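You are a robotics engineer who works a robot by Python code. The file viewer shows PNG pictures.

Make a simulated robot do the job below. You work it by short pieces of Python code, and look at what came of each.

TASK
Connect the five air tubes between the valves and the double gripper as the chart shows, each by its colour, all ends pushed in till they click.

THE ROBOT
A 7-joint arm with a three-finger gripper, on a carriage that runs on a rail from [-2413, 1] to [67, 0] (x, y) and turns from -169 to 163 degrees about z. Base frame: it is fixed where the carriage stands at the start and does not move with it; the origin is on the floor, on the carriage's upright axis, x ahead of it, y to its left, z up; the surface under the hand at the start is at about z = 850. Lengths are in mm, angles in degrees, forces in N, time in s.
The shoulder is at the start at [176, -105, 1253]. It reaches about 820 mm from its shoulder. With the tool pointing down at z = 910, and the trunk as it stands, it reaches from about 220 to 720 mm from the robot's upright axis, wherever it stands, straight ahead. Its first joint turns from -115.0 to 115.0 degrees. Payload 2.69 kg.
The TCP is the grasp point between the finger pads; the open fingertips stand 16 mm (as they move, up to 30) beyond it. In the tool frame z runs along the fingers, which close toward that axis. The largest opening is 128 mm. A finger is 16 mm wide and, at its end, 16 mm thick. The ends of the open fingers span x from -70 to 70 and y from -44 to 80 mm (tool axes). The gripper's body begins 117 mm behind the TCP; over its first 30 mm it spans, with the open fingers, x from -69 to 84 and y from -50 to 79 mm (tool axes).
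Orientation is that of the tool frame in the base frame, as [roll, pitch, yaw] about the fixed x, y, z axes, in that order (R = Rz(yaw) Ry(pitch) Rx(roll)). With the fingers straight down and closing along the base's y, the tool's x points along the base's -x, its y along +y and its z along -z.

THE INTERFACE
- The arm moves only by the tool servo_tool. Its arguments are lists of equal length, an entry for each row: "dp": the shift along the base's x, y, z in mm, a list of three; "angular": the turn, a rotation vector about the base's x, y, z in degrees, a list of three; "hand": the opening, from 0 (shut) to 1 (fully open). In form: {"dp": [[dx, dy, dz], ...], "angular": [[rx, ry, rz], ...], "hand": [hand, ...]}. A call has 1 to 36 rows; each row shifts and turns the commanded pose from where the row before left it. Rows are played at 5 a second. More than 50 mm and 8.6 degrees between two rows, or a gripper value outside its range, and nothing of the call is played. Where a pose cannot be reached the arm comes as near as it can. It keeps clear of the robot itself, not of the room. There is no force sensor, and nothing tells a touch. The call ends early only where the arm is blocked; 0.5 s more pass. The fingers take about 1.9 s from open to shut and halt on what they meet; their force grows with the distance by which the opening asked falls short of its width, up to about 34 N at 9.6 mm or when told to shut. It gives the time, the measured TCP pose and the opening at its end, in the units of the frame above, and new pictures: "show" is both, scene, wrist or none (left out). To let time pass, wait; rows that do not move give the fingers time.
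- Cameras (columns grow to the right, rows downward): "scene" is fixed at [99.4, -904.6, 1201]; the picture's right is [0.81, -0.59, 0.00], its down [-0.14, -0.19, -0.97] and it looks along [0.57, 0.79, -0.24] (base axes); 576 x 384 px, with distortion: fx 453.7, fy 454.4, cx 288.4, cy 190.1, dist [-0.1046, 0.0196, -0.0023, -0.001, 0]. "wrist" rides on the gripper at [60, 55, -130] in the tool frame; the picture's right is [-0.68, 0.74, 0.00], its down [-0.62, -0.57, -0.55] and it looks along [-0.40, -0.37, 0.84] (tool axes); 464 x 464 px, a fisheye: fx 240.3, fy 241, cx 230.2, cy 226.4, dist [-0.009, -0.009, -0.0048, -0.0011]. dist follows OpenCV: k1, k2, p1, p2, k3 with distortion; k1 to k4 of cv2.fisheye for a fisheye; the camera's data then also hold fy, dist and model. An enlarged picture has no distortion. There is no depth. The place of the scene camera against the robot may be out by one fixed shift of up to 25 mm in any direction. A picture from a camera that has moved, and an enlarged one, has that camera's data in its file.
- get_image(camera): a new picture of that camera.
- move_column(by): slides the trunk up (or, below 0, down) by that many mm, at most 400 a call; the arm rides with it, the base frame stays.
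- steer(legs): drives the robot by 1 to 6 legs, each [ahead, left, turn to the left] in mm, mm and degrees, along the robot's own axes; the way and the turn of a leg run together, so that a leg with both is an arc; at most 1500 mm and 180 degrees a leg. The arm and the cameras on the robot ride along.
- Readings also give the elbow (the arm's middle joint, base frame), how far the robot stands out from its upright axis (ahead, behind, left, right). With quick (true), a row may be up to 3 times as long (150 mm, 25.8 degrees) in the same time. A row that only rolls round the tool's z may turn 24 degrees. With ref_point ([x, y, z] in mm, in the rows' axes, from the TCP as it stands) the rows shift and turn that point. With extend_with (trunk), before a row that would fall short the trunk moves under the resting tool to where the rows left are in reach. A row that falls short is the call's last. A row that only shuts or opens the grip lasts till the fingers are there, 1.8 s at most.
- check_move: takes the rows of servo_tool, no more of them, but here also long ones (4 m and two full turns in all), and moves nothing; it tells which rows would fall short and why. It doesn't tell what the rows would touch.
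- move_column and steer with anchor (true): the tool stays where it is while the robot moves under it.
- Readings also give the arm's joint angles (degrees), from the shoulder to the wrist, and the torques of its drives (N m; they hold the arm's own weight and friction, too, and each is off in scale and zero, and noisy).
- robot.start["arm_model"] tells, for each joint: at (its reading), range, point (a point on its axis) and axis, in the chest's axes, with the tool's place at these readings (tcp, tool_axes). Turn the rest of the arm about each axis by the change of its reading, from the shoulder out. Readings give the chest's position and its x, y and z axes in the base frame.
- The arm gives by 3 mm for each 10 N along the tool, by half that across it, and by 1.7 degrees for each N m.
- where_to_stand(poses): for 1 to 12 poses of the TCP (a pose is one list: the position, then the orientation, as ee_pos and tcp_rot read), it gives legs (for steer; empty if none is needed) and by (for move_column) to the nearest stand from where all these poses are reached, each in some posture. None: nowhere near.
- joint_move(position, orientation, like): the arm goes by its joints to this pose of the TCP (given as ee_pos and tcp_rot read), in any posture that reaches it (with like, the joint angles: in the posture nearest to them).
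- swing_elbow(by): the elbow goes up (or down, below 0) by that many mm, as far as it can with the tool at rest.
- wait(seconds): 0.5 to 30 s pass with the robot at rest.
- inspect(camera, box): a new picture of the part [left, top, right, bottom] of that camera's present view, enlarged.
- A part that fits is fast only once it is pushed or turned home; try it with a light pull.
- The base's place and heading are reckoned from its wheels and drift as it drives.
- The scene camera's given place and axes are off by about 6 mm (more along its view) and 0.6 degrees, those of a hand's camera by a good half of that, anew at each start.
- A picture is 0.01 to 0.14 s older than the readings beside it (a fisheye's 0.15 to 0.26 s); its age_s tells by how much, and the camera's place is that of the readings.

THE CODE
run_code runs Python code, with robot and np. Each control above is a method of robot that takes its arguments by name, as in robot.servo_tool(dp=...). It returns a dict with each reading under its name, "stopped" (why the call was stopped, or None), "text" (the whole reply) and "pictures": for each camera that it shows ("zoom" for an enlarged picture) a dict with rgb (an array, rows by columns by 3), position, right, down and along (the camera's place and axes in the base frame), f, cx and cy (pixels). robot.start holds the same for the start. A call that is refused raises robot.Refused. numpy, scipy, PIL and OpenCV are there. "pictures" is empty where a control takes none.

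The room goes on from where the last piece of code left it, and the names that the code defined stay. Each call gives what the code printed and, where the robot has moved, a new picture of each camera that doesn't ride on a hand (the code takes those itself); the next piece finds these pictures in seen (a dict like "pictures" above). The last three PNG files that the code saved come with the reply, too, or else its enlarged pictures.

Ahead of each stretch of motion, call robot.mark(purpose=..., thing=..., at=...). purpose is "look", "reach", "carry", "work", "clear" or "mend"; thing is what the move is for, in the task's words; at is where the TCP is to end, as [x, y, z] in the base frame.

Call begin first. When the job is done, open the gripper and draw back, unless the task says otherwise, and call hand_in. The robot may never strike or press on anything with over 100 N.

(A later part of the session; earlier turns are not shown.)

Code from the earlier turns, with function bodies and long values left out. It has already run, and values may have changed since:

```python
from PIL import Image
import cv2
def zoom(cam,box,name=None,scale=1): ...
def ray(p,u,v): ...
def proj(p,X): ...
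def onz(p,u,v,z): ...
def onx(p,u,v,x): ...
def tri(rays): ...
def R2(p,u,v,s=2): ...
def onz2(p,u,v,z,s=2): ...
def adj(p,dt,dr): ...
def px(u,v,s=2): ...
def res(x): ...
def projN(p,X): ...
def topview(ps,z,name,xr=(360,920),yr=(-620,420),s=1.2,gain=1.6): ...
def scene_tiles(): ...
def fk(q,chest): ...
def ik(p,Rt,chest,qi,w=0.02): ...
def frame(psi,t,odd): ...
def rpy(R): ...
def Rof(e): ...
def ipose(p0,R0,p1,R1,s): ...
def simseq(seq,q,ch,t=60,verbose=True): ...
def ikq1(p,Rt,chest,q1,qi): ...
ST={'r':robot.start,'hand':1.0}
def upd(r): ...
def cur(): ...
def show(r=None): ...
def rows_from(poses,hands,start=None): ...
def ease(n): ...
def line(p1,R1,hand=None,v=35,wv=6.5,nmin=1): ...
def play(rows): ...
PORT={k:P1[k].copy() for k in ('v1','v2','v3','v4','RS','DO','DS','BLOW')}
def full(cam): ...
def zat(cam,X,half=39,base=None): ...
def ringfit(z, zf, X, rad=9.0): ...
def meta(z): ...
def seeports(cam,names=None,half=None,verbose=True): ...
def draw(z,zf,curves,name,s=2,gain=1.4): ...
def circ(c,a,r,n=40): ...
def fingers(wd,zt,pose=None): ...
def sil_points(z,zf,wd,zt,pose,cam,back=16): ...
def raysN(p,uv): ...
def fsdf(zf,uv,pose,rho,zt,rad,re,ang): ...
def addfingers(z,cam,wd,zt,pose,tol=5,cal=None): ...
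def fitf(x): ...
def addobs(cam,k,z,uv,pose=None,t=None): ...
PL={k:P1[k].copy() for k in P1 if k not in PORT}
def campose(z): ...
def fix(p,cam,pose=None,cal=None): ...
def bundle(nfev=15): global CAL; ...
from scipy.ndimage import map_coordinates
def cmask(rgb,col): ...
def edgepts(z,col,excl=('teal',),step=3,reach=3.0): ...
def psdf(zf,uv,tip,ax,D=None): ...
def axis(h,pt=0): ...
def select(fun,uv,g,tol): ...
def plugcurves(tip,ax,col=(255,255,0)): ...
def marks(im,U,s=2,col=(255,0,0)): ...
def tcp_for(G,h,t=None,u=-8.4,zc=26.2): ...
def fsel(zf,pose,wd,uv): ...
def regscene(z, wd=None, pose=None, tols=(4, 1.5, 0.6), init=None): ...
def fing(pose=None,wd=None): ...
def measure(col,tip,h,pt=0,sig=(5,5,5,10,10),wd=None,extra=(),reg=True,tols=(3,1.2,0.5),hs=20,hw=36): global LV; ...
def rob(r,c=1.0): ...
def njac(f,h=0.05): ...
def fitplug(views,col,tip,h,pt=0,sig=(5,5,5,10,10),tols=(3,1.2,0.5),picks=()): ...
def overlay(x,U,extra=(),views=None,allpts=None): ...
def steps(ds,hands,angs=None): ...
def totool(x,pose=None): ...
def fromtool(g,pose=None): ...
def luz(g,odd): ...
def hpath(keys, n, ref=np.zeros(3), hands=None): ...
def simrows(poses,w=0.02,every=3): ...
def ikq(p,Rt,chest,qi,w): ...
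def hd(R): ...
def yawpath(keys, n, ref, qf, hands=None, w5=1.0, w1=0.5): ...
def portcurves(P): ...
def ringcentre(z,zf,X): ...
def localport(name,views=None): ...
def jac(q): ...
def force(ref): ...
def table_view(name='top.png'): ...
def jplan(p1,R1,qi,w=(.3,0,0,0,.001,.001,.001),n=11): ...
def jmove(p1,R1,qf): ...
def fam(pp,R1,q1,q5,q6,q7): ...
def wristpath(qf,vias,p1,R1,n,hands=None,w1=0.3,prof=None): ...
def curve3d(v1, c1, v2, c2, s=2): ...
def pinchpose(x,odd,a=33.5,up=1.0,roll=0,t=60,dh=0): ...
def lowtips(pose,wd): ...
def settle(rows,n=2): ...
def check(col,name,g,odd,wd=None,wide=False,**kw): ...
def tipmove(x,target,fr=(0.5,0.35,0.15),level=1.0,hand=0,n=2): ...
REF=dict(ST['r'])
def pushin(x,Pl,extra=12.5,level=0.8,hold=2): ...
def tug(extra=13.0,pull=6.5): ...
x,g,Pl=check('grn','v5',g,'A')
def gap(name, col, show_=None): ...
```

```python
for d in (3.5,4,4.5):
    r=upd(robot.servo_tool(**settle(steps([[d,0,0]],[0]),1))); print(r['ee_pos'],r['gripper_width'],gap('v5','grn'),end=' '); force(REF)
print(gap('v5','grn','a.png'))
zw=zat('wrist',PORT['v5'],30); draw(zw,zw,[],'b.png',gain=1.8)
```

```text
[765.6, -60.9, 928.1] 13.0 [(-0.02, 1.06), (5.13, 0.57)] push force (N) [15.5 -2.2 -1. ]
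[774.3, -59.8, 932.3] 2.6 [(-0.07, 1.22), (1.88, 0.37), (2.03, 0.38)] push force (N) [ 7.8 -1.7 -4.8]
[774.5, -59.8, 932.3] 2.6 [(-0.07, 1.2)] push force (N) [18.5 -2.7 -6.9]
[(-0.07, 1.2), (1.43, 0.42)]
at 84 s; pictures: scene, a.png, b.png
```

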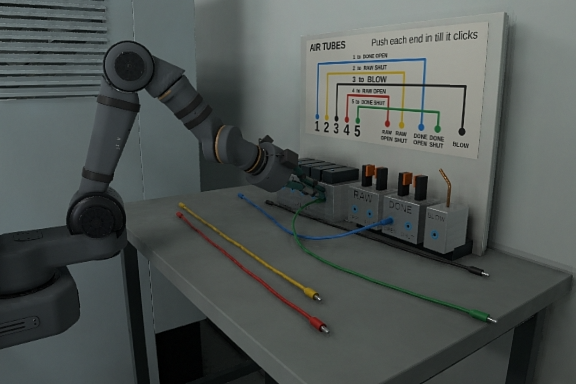

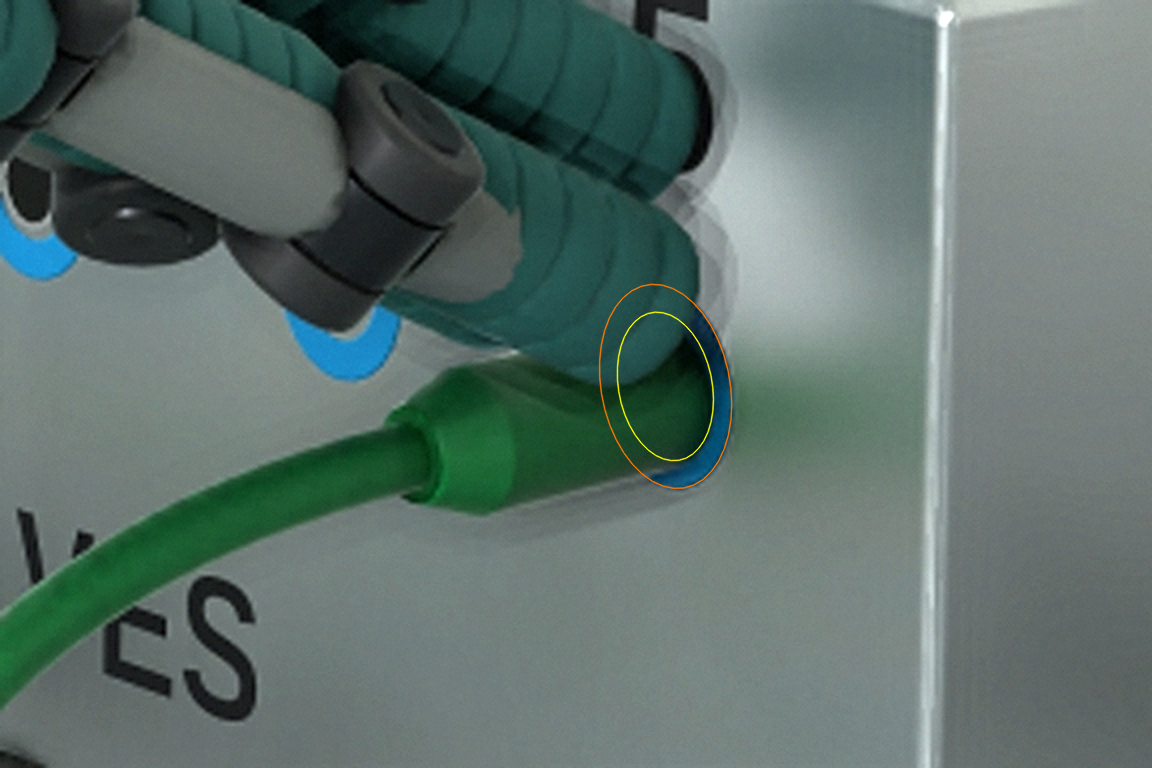

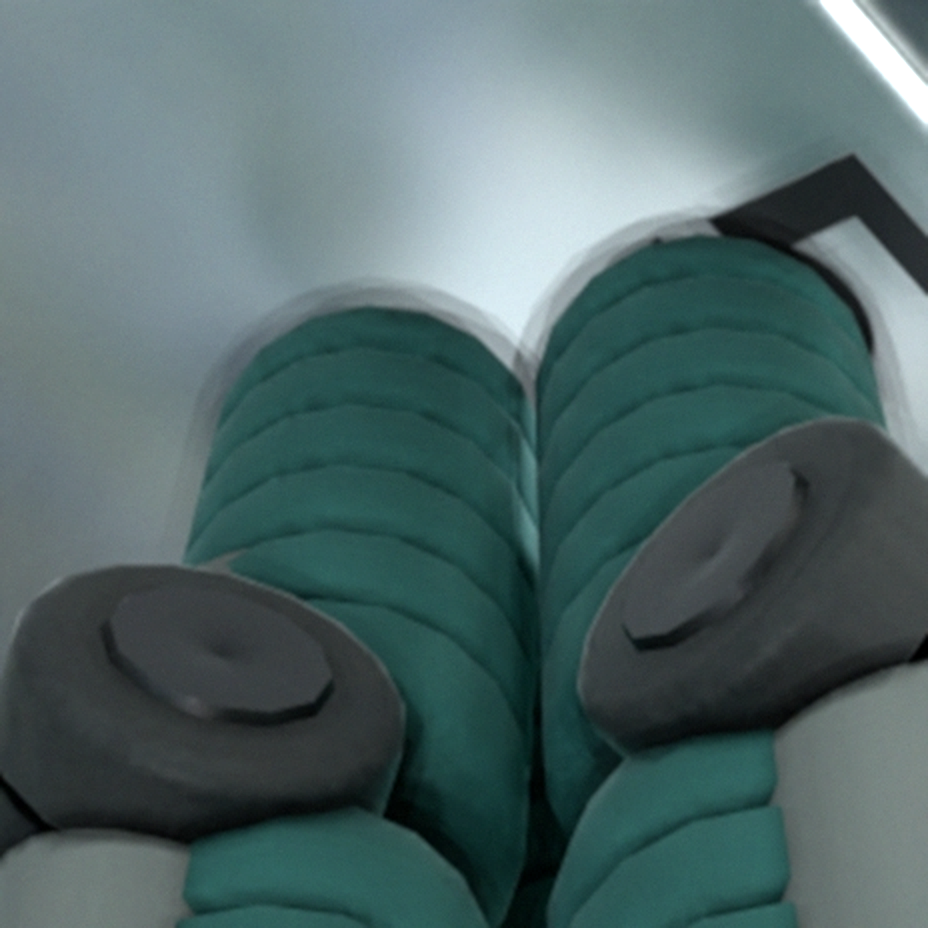

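```python
robot.mark(purpose='mend',thing='green tube at valve 5: grip again at the middle of the sleeve',at=[767,-61,925])
play(settle(steps([[-9,0,2],[-7,0,0],[0,0,-2],[0,0,-3]],[0,22/128,22/128,22/128]),2)); force(REF)
xs=np.r_[PORT['v5']+[13,0,0],0,0]
x=measure('grn',xs[:3],0,0,sig=(3,3,3,1,1),hs=16); luz(totool(x),'A')
tg,Rg=pinchpose(x,'A',a=34.3,up=0.5); print('to go',tg-cur()[0])
```

```text
t 85.0 stop None pos [766.9, -62.6, 925.1] rot [118.4, 0.0, 91.3] w 22.1 
  q [2.9, 11.2, 7.9, 133.3, 139.9, 29.6, -75.0] tq [-0.69, -0.94, -9.46, -6.08, 0.34, 1.42, 0.09] chest [63.6, 0.0, 937.0]
push force (N) [-0.8  0.2  0.1]
scene shift [-1.31  0.23] n 151 rms 0.14
plug [819.49 -61.73 904.55  -0.96   0.58] sd [0.21 0.25 0.32 0.53 0.87] n [10, 55] rms 0.17
in hand (l,u,z): tip [-0.32  6.94 56.04] yaw -2.3 angle to fingers 29.0 at a=33.5 [ 1.   -9.28 26.76]
to go [-0.39  1.76 -0.03]
at 85 s; pictures: scene, a.png, b.png
```

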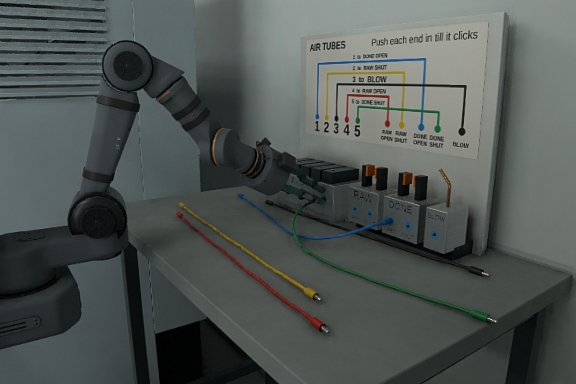

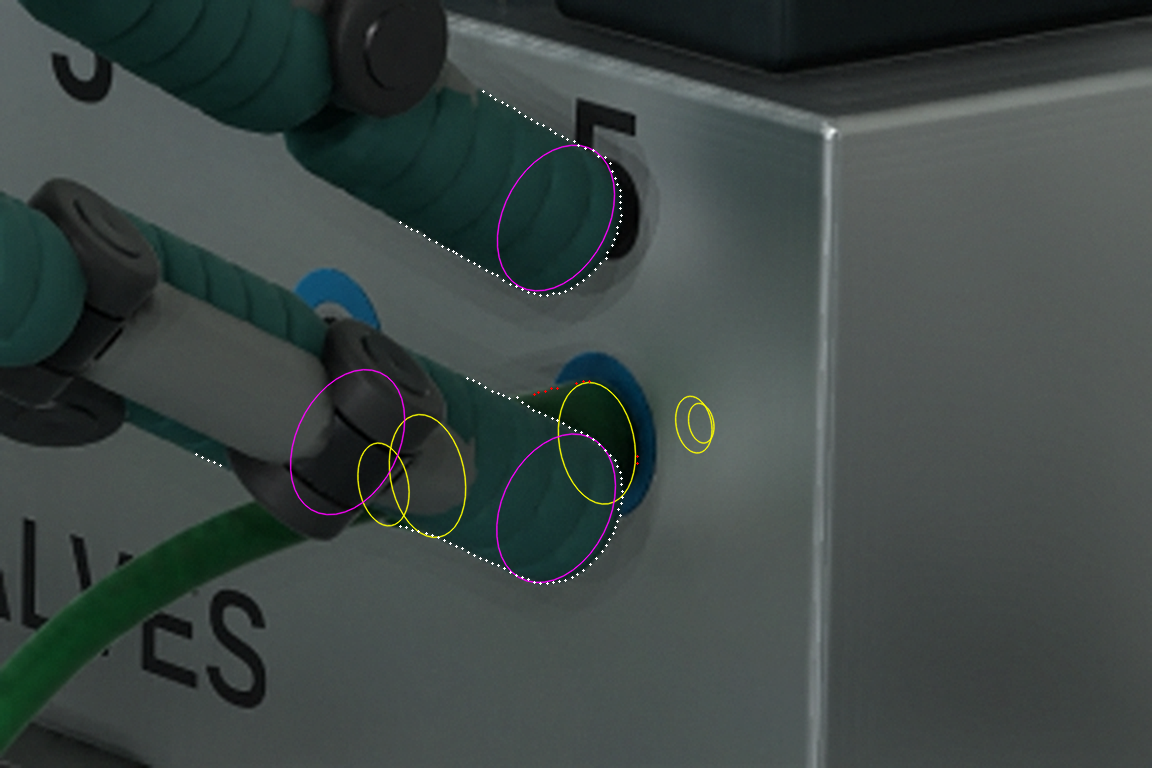

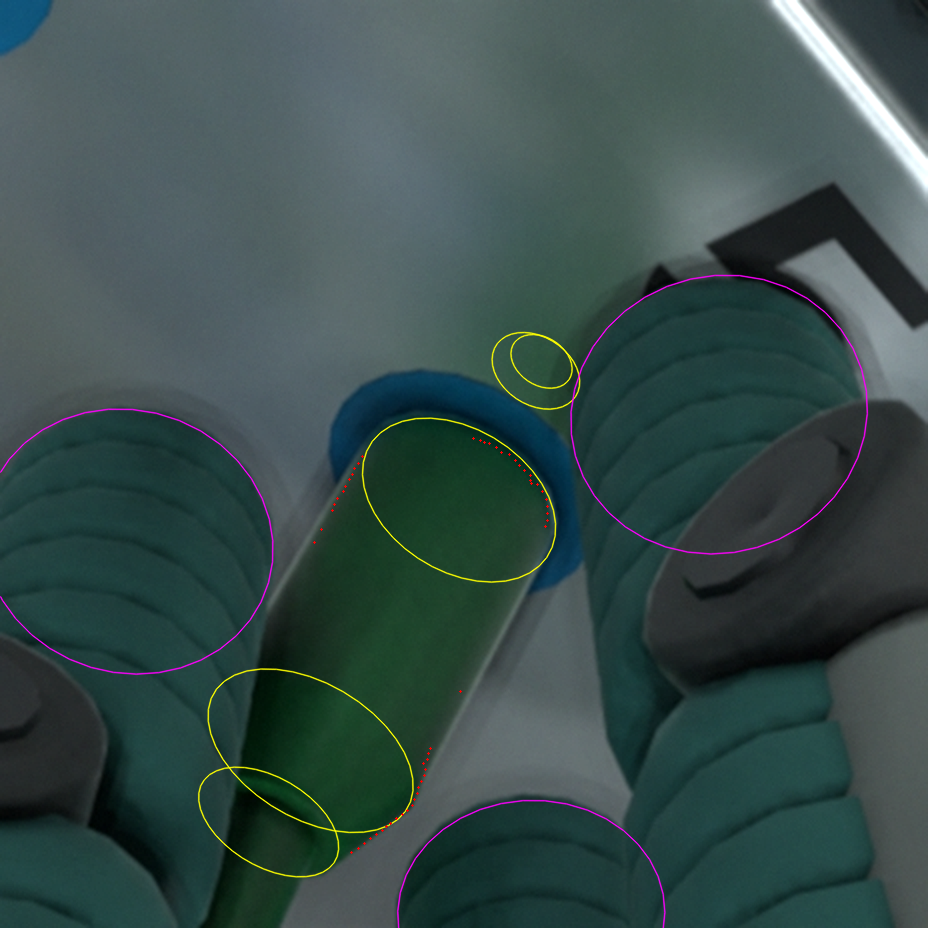

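```python
play(steps([[0.5,1.4,0],[0,0,0],[0,0,0]],[22/128,0,0])); REF=dict(ST['r'])
robot.mark(purpose='work',thing='green tube, press home in valve 5 and try with a light pull',at=[767,-61,925])
r=upd(robot.servo_tool(**settle(steps([[5,0,0],[5,0,0],[4,0,0],[2.5,0,0]],[0]*4),2))); print(r['ee_pos'],r['gripper_width'],gap('v5','grn'),end=' '); force(REF)
cum=16.5
for d in (-16.5,-3,-1.5,-1.5,-1.5):
    n=3 if d<-10 else 1
    r=upd(robot.servo_tool(**settle(steps([[d/n,0,0]]*n,[0]*n),1))); cum+=d; G_=gap('v5','grn'); print(cum,r['ee_pos'],r['gripper_width'],G_,end=' '); force(REF)
    if max(G_,key=lambda a:a[1])[0]>0.6: break
gap('v5','grn','a.png')
```

```text
t 90.5 stop None pos [767.5, -60.0, 924.7] rot [118.3, 0.0, 91.1] w 15.4 
  q [2.3, 11.7, 8.0, 133.2, 140.6, 29.6, -75.6] tq [-1.64, -1.67, -9.65, -5.68, 0.08, 1.56, 0.05] chest [63.9, -0.2, 937.0]
[770.3, -60.5, 924.0] 15.1 [(-0.82, 0.59), (0.03, 1.62), (1.93, 0.71), (2.03, 0.71)] push force (N) [30.5 -1.4 -2.4]
0.0 [769.9, -60.5, 923.5] 15.1 [(-0.87, 0.67), (0.03, 1.77), (2.03, 0.63)] push force (N) [0.2 0.3 0.2]
-3.0 [770.3, -60.6, 924.5] 15.1 [(-0.97, 0.57), (0.03, 1.88), (2.03, 0.63)] push force (N) [-6.2  0.3  2. ]
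-4.5 [767.6, -61.7, 925.0] 15.1 [(1.03, 1.9), (1.78, 2.44)] push force (N) [-8.1  0.7  1.6]
at 94 s; pictures: scene, a.png
```

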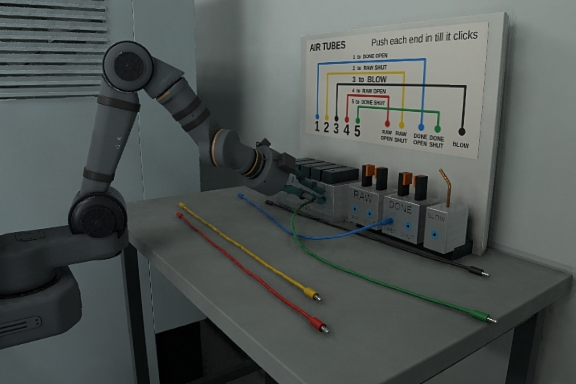

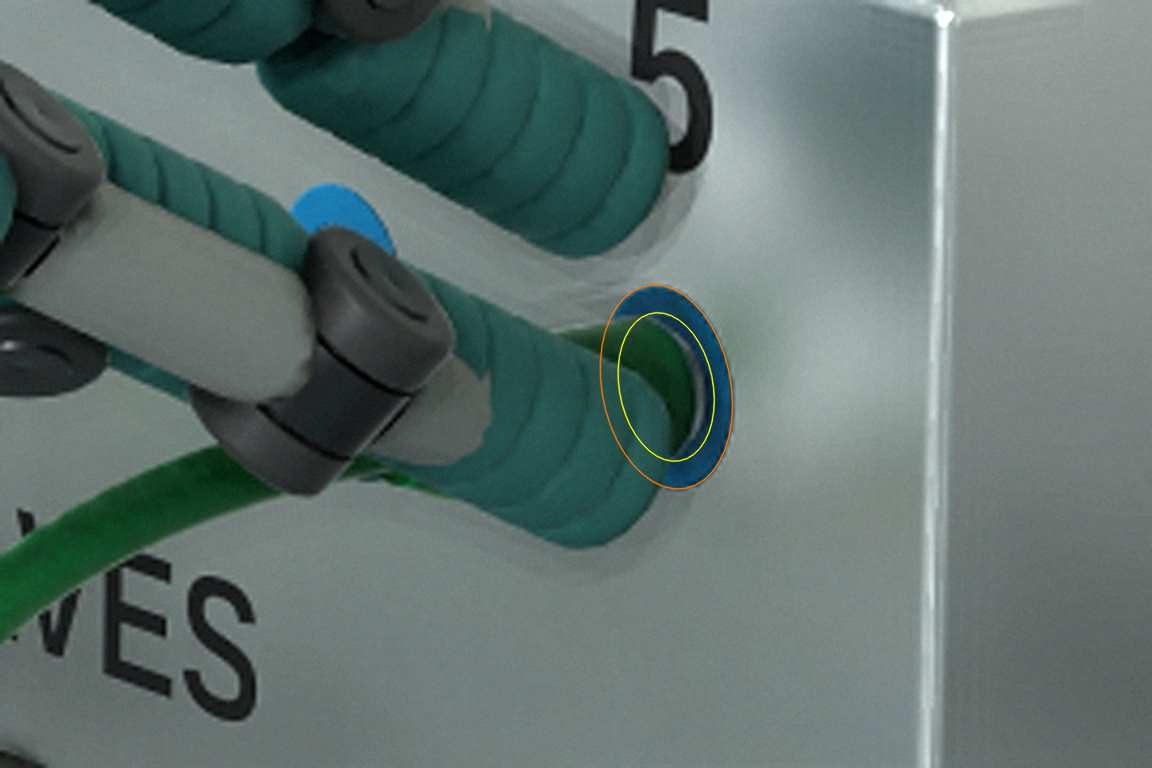

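```python
robot.mark(purpose='mend',thing='green tube: draw clear of valve 5 and press home again',at=[767,-61,925])
play(settle(steps([[-5,0,0],[-7,0,0],[-7,0,0],[-3,0,0]],[0]*4),2)); REF=dict(ST['r'])
g=(np.array([0,8.5,54.0]),np.array([0,0.5,0.866]))
x,g,Pl=check('grn','v5',g,'A',wide=True)
```

```text
t 95.4 stop None pos [741.3, -61.3, 924.1] rot [118.3, 0.0, 91.3] w 15.1 
  q [2.5, 13.2, 3.6, 139.2, 138.2, 31.8, -75.7] tq [-0.13, -1.32, -7.94, -6.17, 0.28, 1.46, 0.09] chest [63.5, 0.5, 938.1]
scene shift [-0.38 -0.71] n 116 rms 0.24
plug [792.4  -60.83 905.12   0.35   0.3 ] sd [0.11 0.3  0.55 0.84 1.66] n [29, 65] rms 0.13
in hand (l,u,z): tip [-0.69  7.52 53.99] yaw -1.0 angle to fingers 28.6 at a=33.5 [-0.13 -8.51 24.58]
  ring [ 0.    0.22 -0.81] 90 8.75
  ring [ 0.   -0.5  -0.93] 74 8.75
port v5 [807.5  -61.5  904.13] miss [0.03, 0.03]
tip-port [-15.09   0.67   0.99] heading, pitch [0.35 0.3 ]
at 95 s; pictures: scene, a.png, b.png
```

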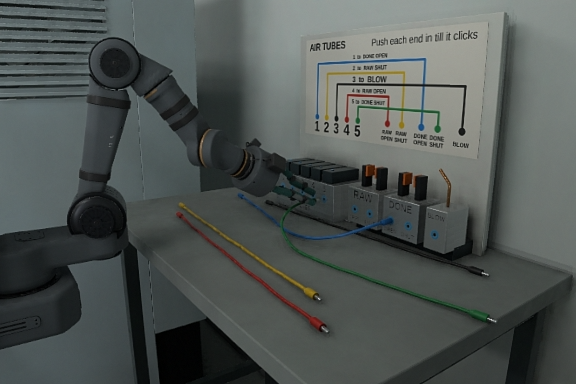

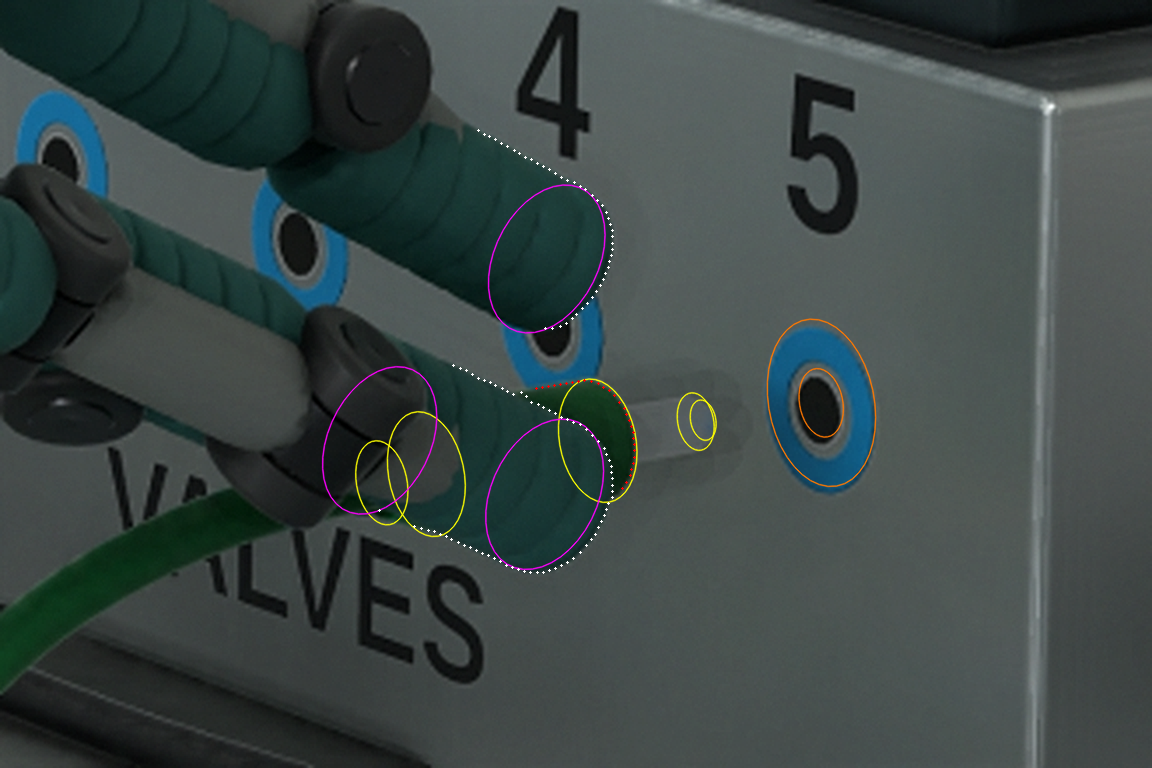

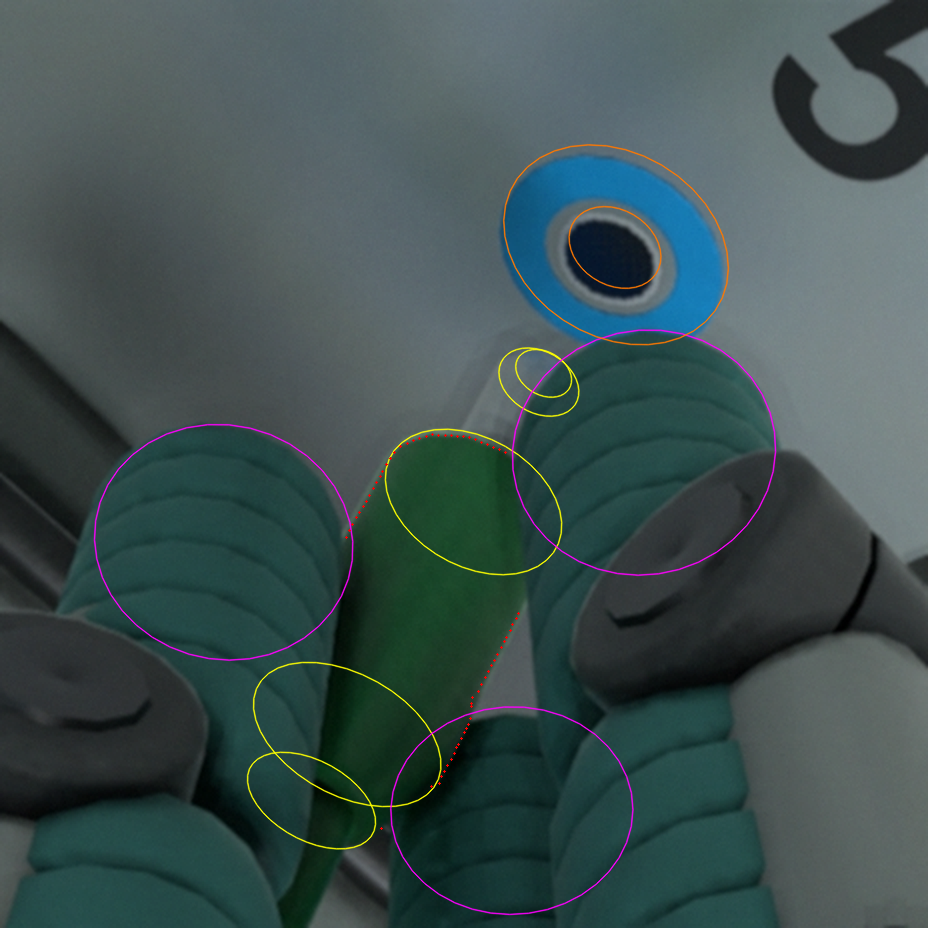

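```python
tipmove(x,Pl-[2.5,0,0],n=1,level=0); REF=dict(ST['r'])
x,g,Pl=check('grn','v5',g,'A')
e=x[:3]-Pl
if np.hypot(e[1],e[2])<1.5 and -5<e[0]<-0.5:
    robot.mark(purpose='work',thing='green tube, press home in valve 5 and try with a light pull',at=[770,-61,924])
    pushin(x,Pl,11.5,level=0); F=force(REF); print(gap('v5','grn','c.png'))
```

```text
t 98.3 stop None pos [753.5, -61.7, 924.2] rot [118.3, 0.0, 91.4] w 15.1 
  q [1.9, 13.3, 5.9, 136.4, 138.7, 31.2, -75.5] tq [-0.93, -0.42, -8.8, -5.91, 0.39, 1.61, 0.03] chest [63.5, 0.5, 938.1]
scene shift [-0.43  0.45] n 112 rms 0.24
plug [804.58 -61.54 905.09  -0.2   -0.25] sd [0.12 0.24 0.46 0.66 1.33] n [27, 53] rms 0.11
in hand (l,u,z): tip [-1.09  7.39 54.03] yaw -1.6 angle to fingers 28.0 at a=33.5 [-0.15 -8.36 24.47]
  ring [0.   0.33 0.37] 79 8.75
  ring [ 0.   -0.71 -0.11] 48 8.8
port v5 [807.25 -61.6  905.32] miss [0.06, 0.07]
tip-port [-2.66  0.06 -0.23] heading, pitch [-0.2  -0.25]
t 100.4 stop None pos [771.6, -60.0, 923.2] rot [119.4, 0.0, 91.3] w 15.1 
  q [3.5, 9.5, 8.9, 131.1, 140.4, 26.8, -73.3] tq [-0.73, -1.54, -9.94, -12.73, 0.94, 4.07, 0.04] chest [60.6, 0.6, 937.4]
push force (N) [20.1 -1.2  0.3]
[(-0.97, 0.61), (-0.02, 1.64), (1.58, 0.64), (2.53, 0.54)]
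at 100 s; pictures: scene, a.png, b.png, c.png
```

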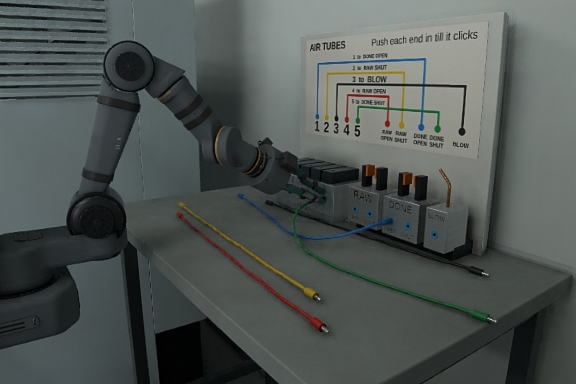

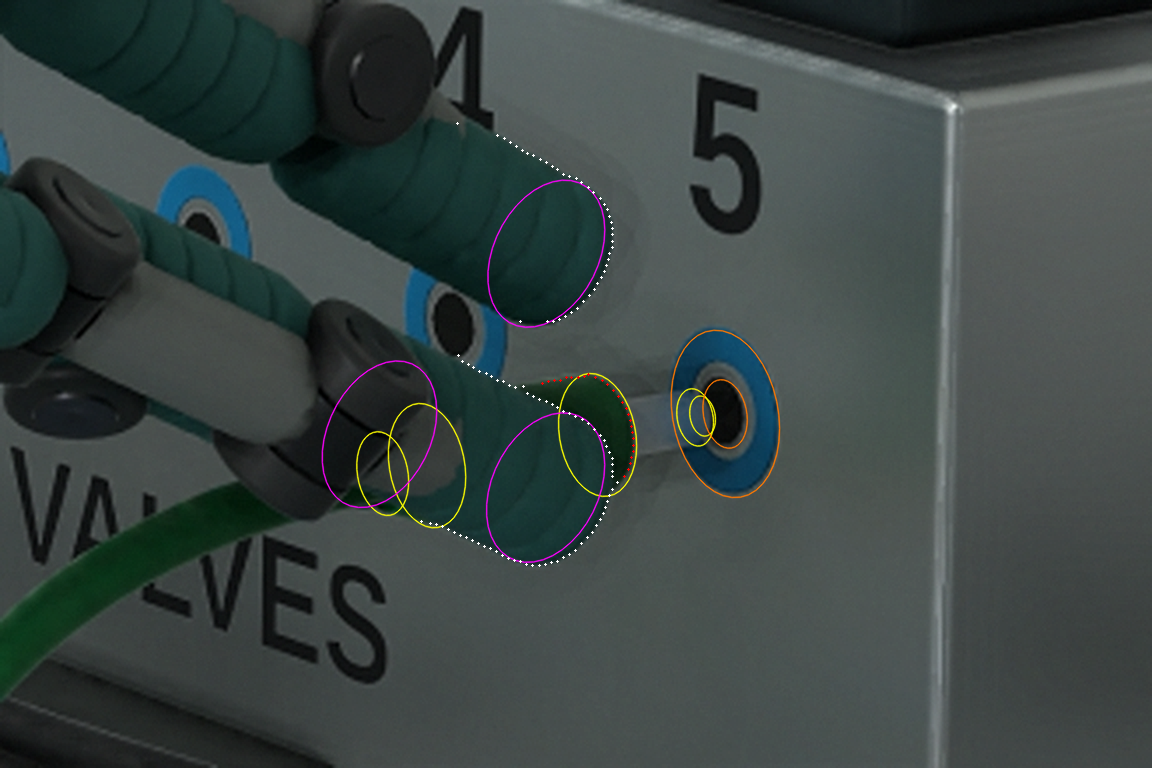

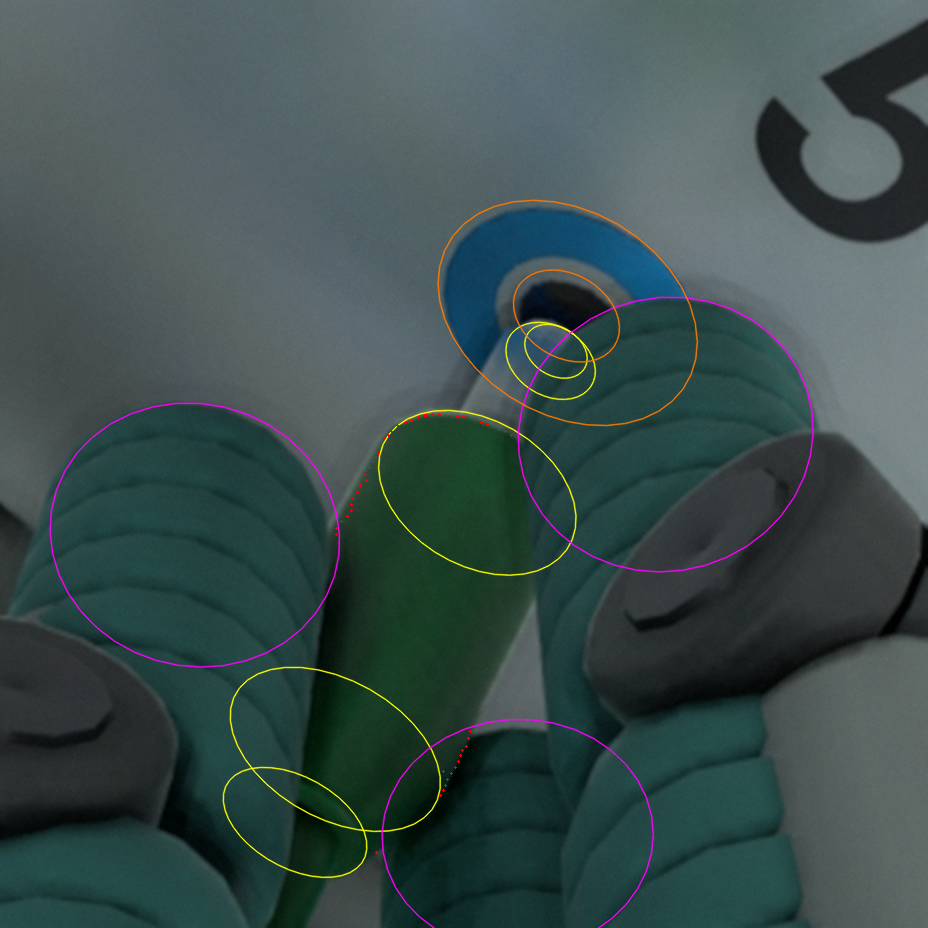

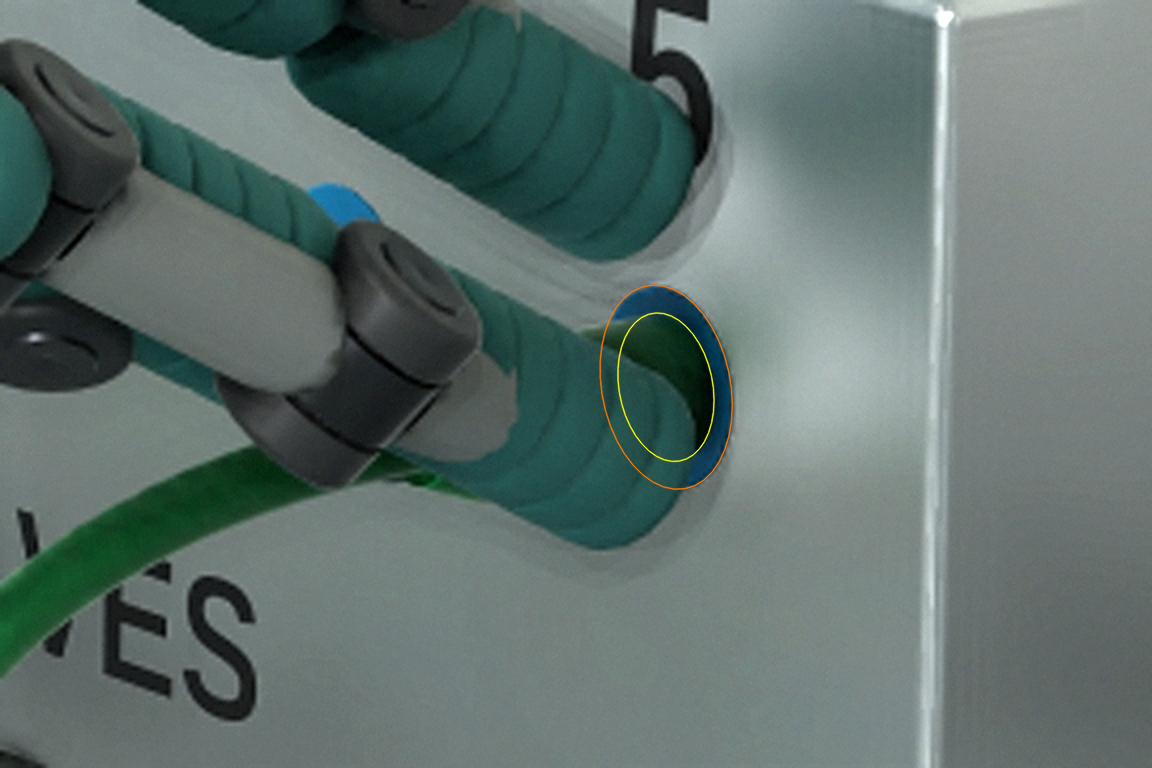

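```python
def tug(F,target=-5.0,k=2.05):
    b=(F[0]-target)/k
    r=play(settle(steps([[-0.4*b,0,0],[-0.38*b,0,0],[-0.22*b,0,0]],[0]*3),1)); return force(REF)
tug(F); print(gap('v5','grn','c.png'))
```

```text
t 103.4 stop None pos [771.3, -59.9, 923.0] rot [118.6, 0.0, 91.2] w 15.1 
  q [2.9, 10.6, 8.2, 132.5, 140.7, 28.6, -74.8] tq [-1.6, -0.89, -11.87, -7.32, 0.39, 2.46, 0.0] chest [64.9, -0.1, 937.2]
push force (N) [-4.1  1.3  5.7]
[(-1.02, 0.62), (-0.02, 1.71), (1.58, 0.62), (2.53, 0.54)]
at 103 s; pictures: scene, c.png
```

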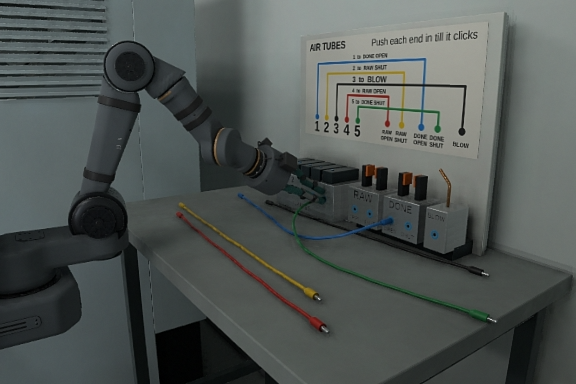

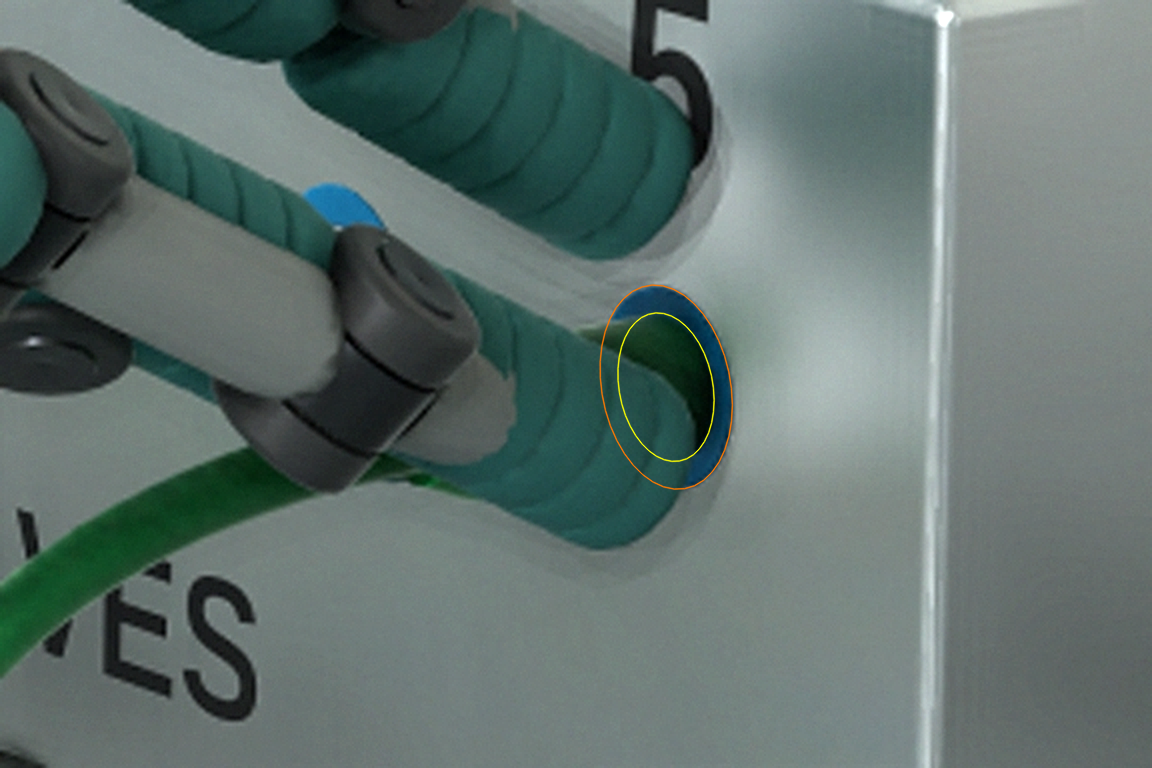

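```python
robot.mark(purpose='clear',thing='green tube at valve 5',at=[748,-50,975])
rows=settle(steps([[0,0,0],[-4,0,4],[-7,2,16],[-8,8,22],[-3,6,10]],[22/128,22/128,0.22,0.22,0.22]),1); print(robot.check_move(**rows)['text']); play(rows)
print(gap('v5','grn'))
table_view()
z=zoom('scene',[220,150,520,350],'a.png',2)
W_=full('wrist'); Image.fromarray(np.clip(W_['rgb']*1.4,0,255).astype(np.uint8)).resize((928,928),Image.LANCZOS).save('w1.png')
```

```text
every row is in reach
t 105.2 stop None pos [747.2, -45.4, 977.8] rot [118.2, 0.3, 91.2] w 28.1 
  q [5.9, 2.8, -3.2, 131.7, 135.5, 15.1, -58.7] tq [-0.04, -1.08, -7.17, -6.82, 0.18, 1.43, 0.0] chest [63.2, -0.4, 938.0]
[(-0.02, 3.76)]
at 105 s; pictures: scene, top.png, a.png, w1.png
```

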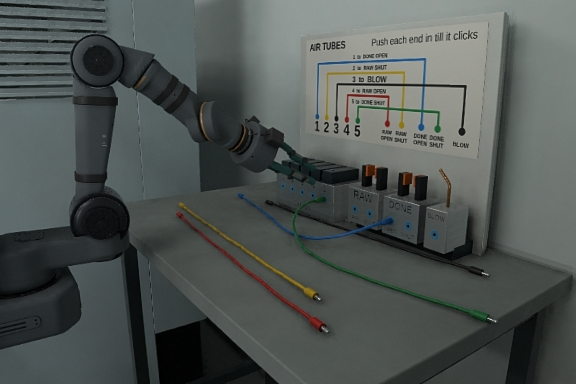

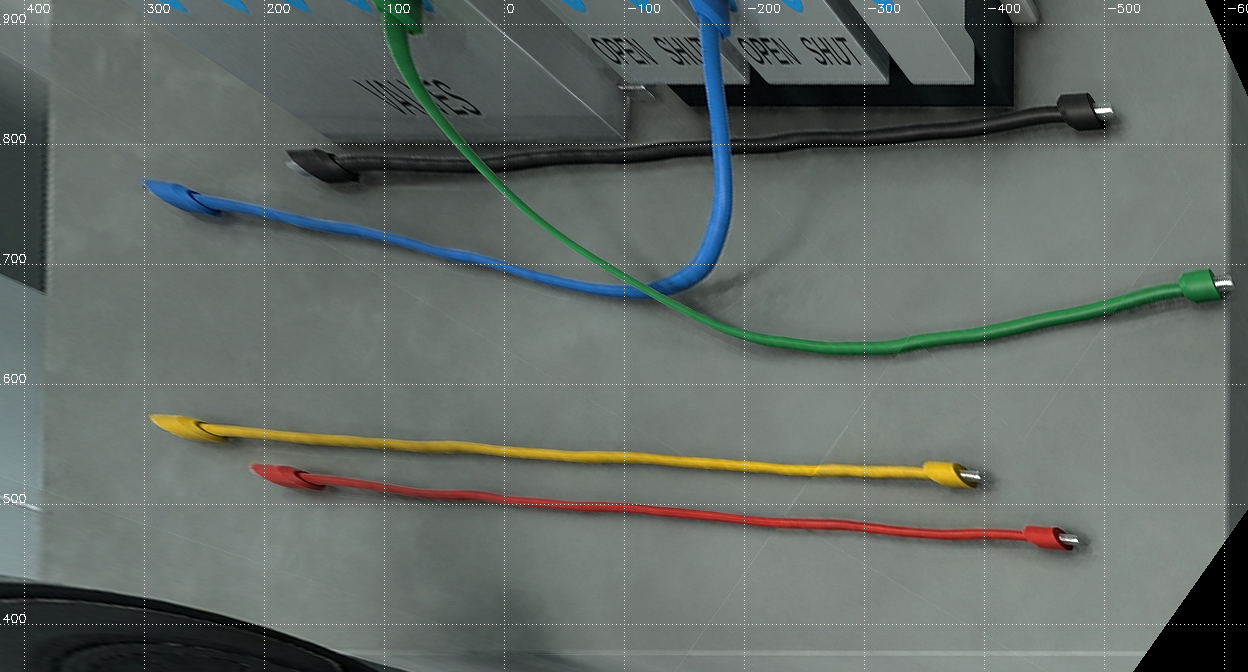

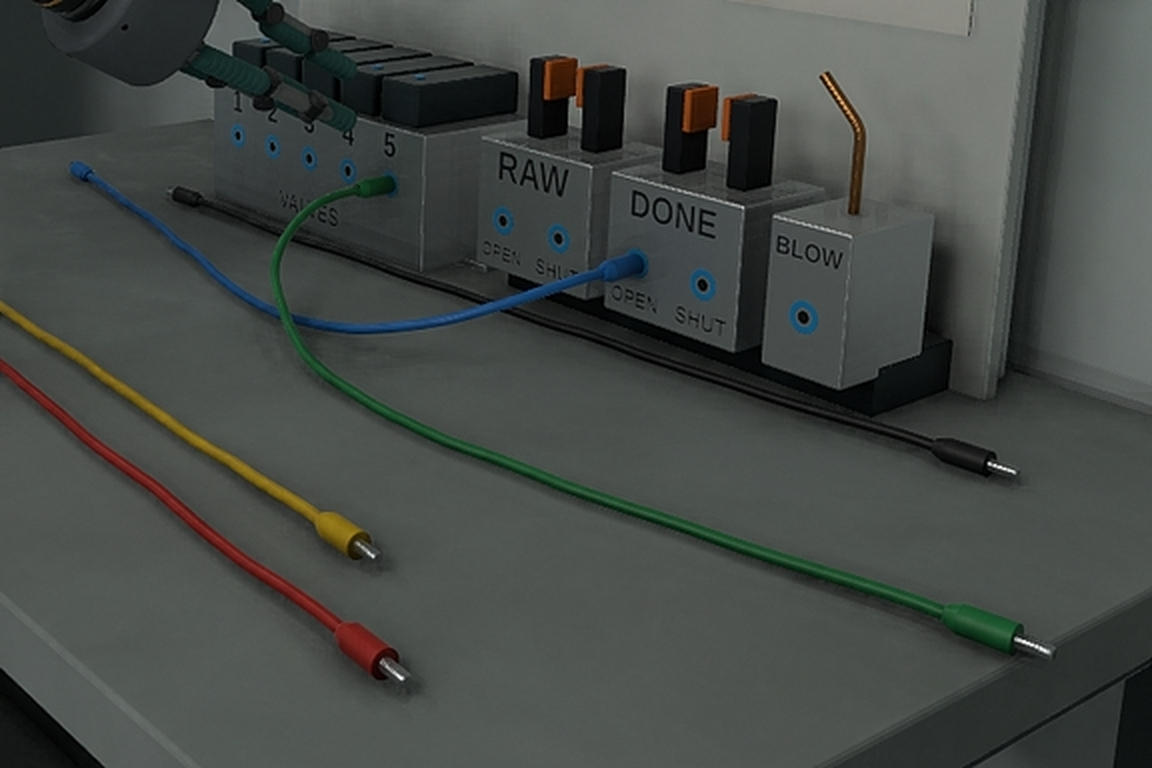

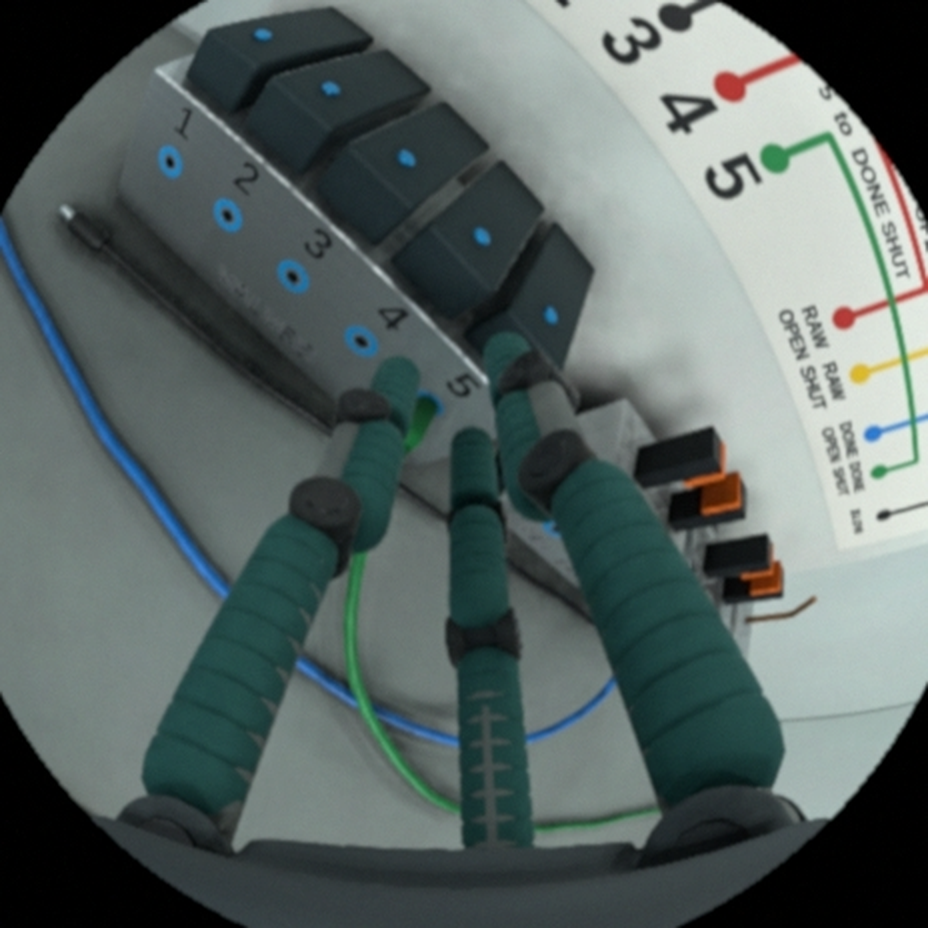

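```python
BLKV=0.19
zs=zat('scene',PL['blkL']-[0,22,0],14); zw=zat('wrist',PL['blkL']-[0,22,0],24)
LV=[(zs,fix(zs,'scene')),(zw,fix(zw,'wrist'))]
x,U=fitplug(LV[:1],'blk',PL['blkL'],93,0,sig=(3,3,0.2,5,0.2),tols=(3,1.2,0.5)); overlay(x,[U[0],[]],allpts='blk')
def handpts(pose,wd=24):
    P=[]
    for a in np.radians([90,-30,210]):
        e=np.array([np.cos(a),np.sin(a),0]); t=np.array([-np.sin(a),np.cos(a),0]); r=wd/2+8
        for rr,zz,hw in((r+8,26,0),(r,26,8),(r+15,-14,11),(r+15,-48,12),(54,-112,11)):
            P+=[e*rr+t*s*hw+[0,0,zz] for s in(-1,1)]
    for zz in(-117,-160,-220): P+=[[53*np.cos(a),53*np.sin(a),zz] for a in np.linspace(0,2*np.pi,24)]
    a=np.radians(150); e=np.array([np.cos(a),np.sin(a),0]); t=np.array([-np.sin(a),np.cos(a),0])
    for rr,zz in((64,-118),(79,-150),(79,-188)): P+=[e*rr+t*s*21+[0,0,zz] for s in(-1,1)]
    P+=[np.array([60,55,-135])+22*np.array([i,j,k]) for i in(-1,1) for j in(-1,1) for k in(-1,1)]
    return pose[0]+np.array(P)@pose[1].T
BOX={'valve':([806.5,-95,850],[905,152,945]),'sol':([809,-80,945],[900,138,978]),'grip':([806.5,-420,850],[905,-140,956]),'jaws':([818,-345,950],[860,-150,1015]),'noz':([815,-410,950],[845,-365,1030]),'panel':([885,-460,850],[930,230,1330])}
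def clearance(poses,wd=24):
    out={}
    for ps in poses:
        H=handpts(ps,wd)
        for k,(lo,hi) in BOX.items():
            d=np.linalg.norm(np.maximum(0,np.maximum(lo-H,H-hi)),axis=1).min(); out[k]=min(out.get(k,1e9),d)
        out['table']=min(out.get('table',1e9),H[:,2].min()-850)
    return {k:round(float(v),1) for k,v in out.items()}
for hh in(75,72,70,67):
    ps=pinchpose(x,'A',a=31.5,dh=hh-x[3]); print(hh,ps[0],clearance([ps],28))
```

```text
plug [767.88 158.74 856.44  93.02   0.02] sd [0.75 0.76 0.19 1.53 0.2 ] n [35] rms 0.23
75 [764.7  109.23 877.47] {'valve': 4.4, 'sol': 0.0, 'grip': 64.6, 'jaws': 78.5, 'noz': 271.1, 'panel': 74.9, 'table': -1.1}
72 [763.77 109.51 877.47] {'valve': 10.1, 'sol': 7.0, 'grip': 74.0, 'jaws': 87.0, 'noz': 275.4, 'panel': 83.0, 'table': -1.1}
70 [763.15 109.72 877.47] {'valve': 13.8, 'sol': 12.5, 'grip': 80.9, 'jaws': 93.2, 'noz': 278.9, 'panel': 88.5, 'table': -1.1}
67 [762.24 110.08 877.47] {'valve': 14.5, 'sol': 20.7, 'grip': 91.5, 'jaws': 98.8, 'noz': 284.5, 'panel': 93.0, 'table': -1.1}
at 105 s; pictures: a.png, b.png
```

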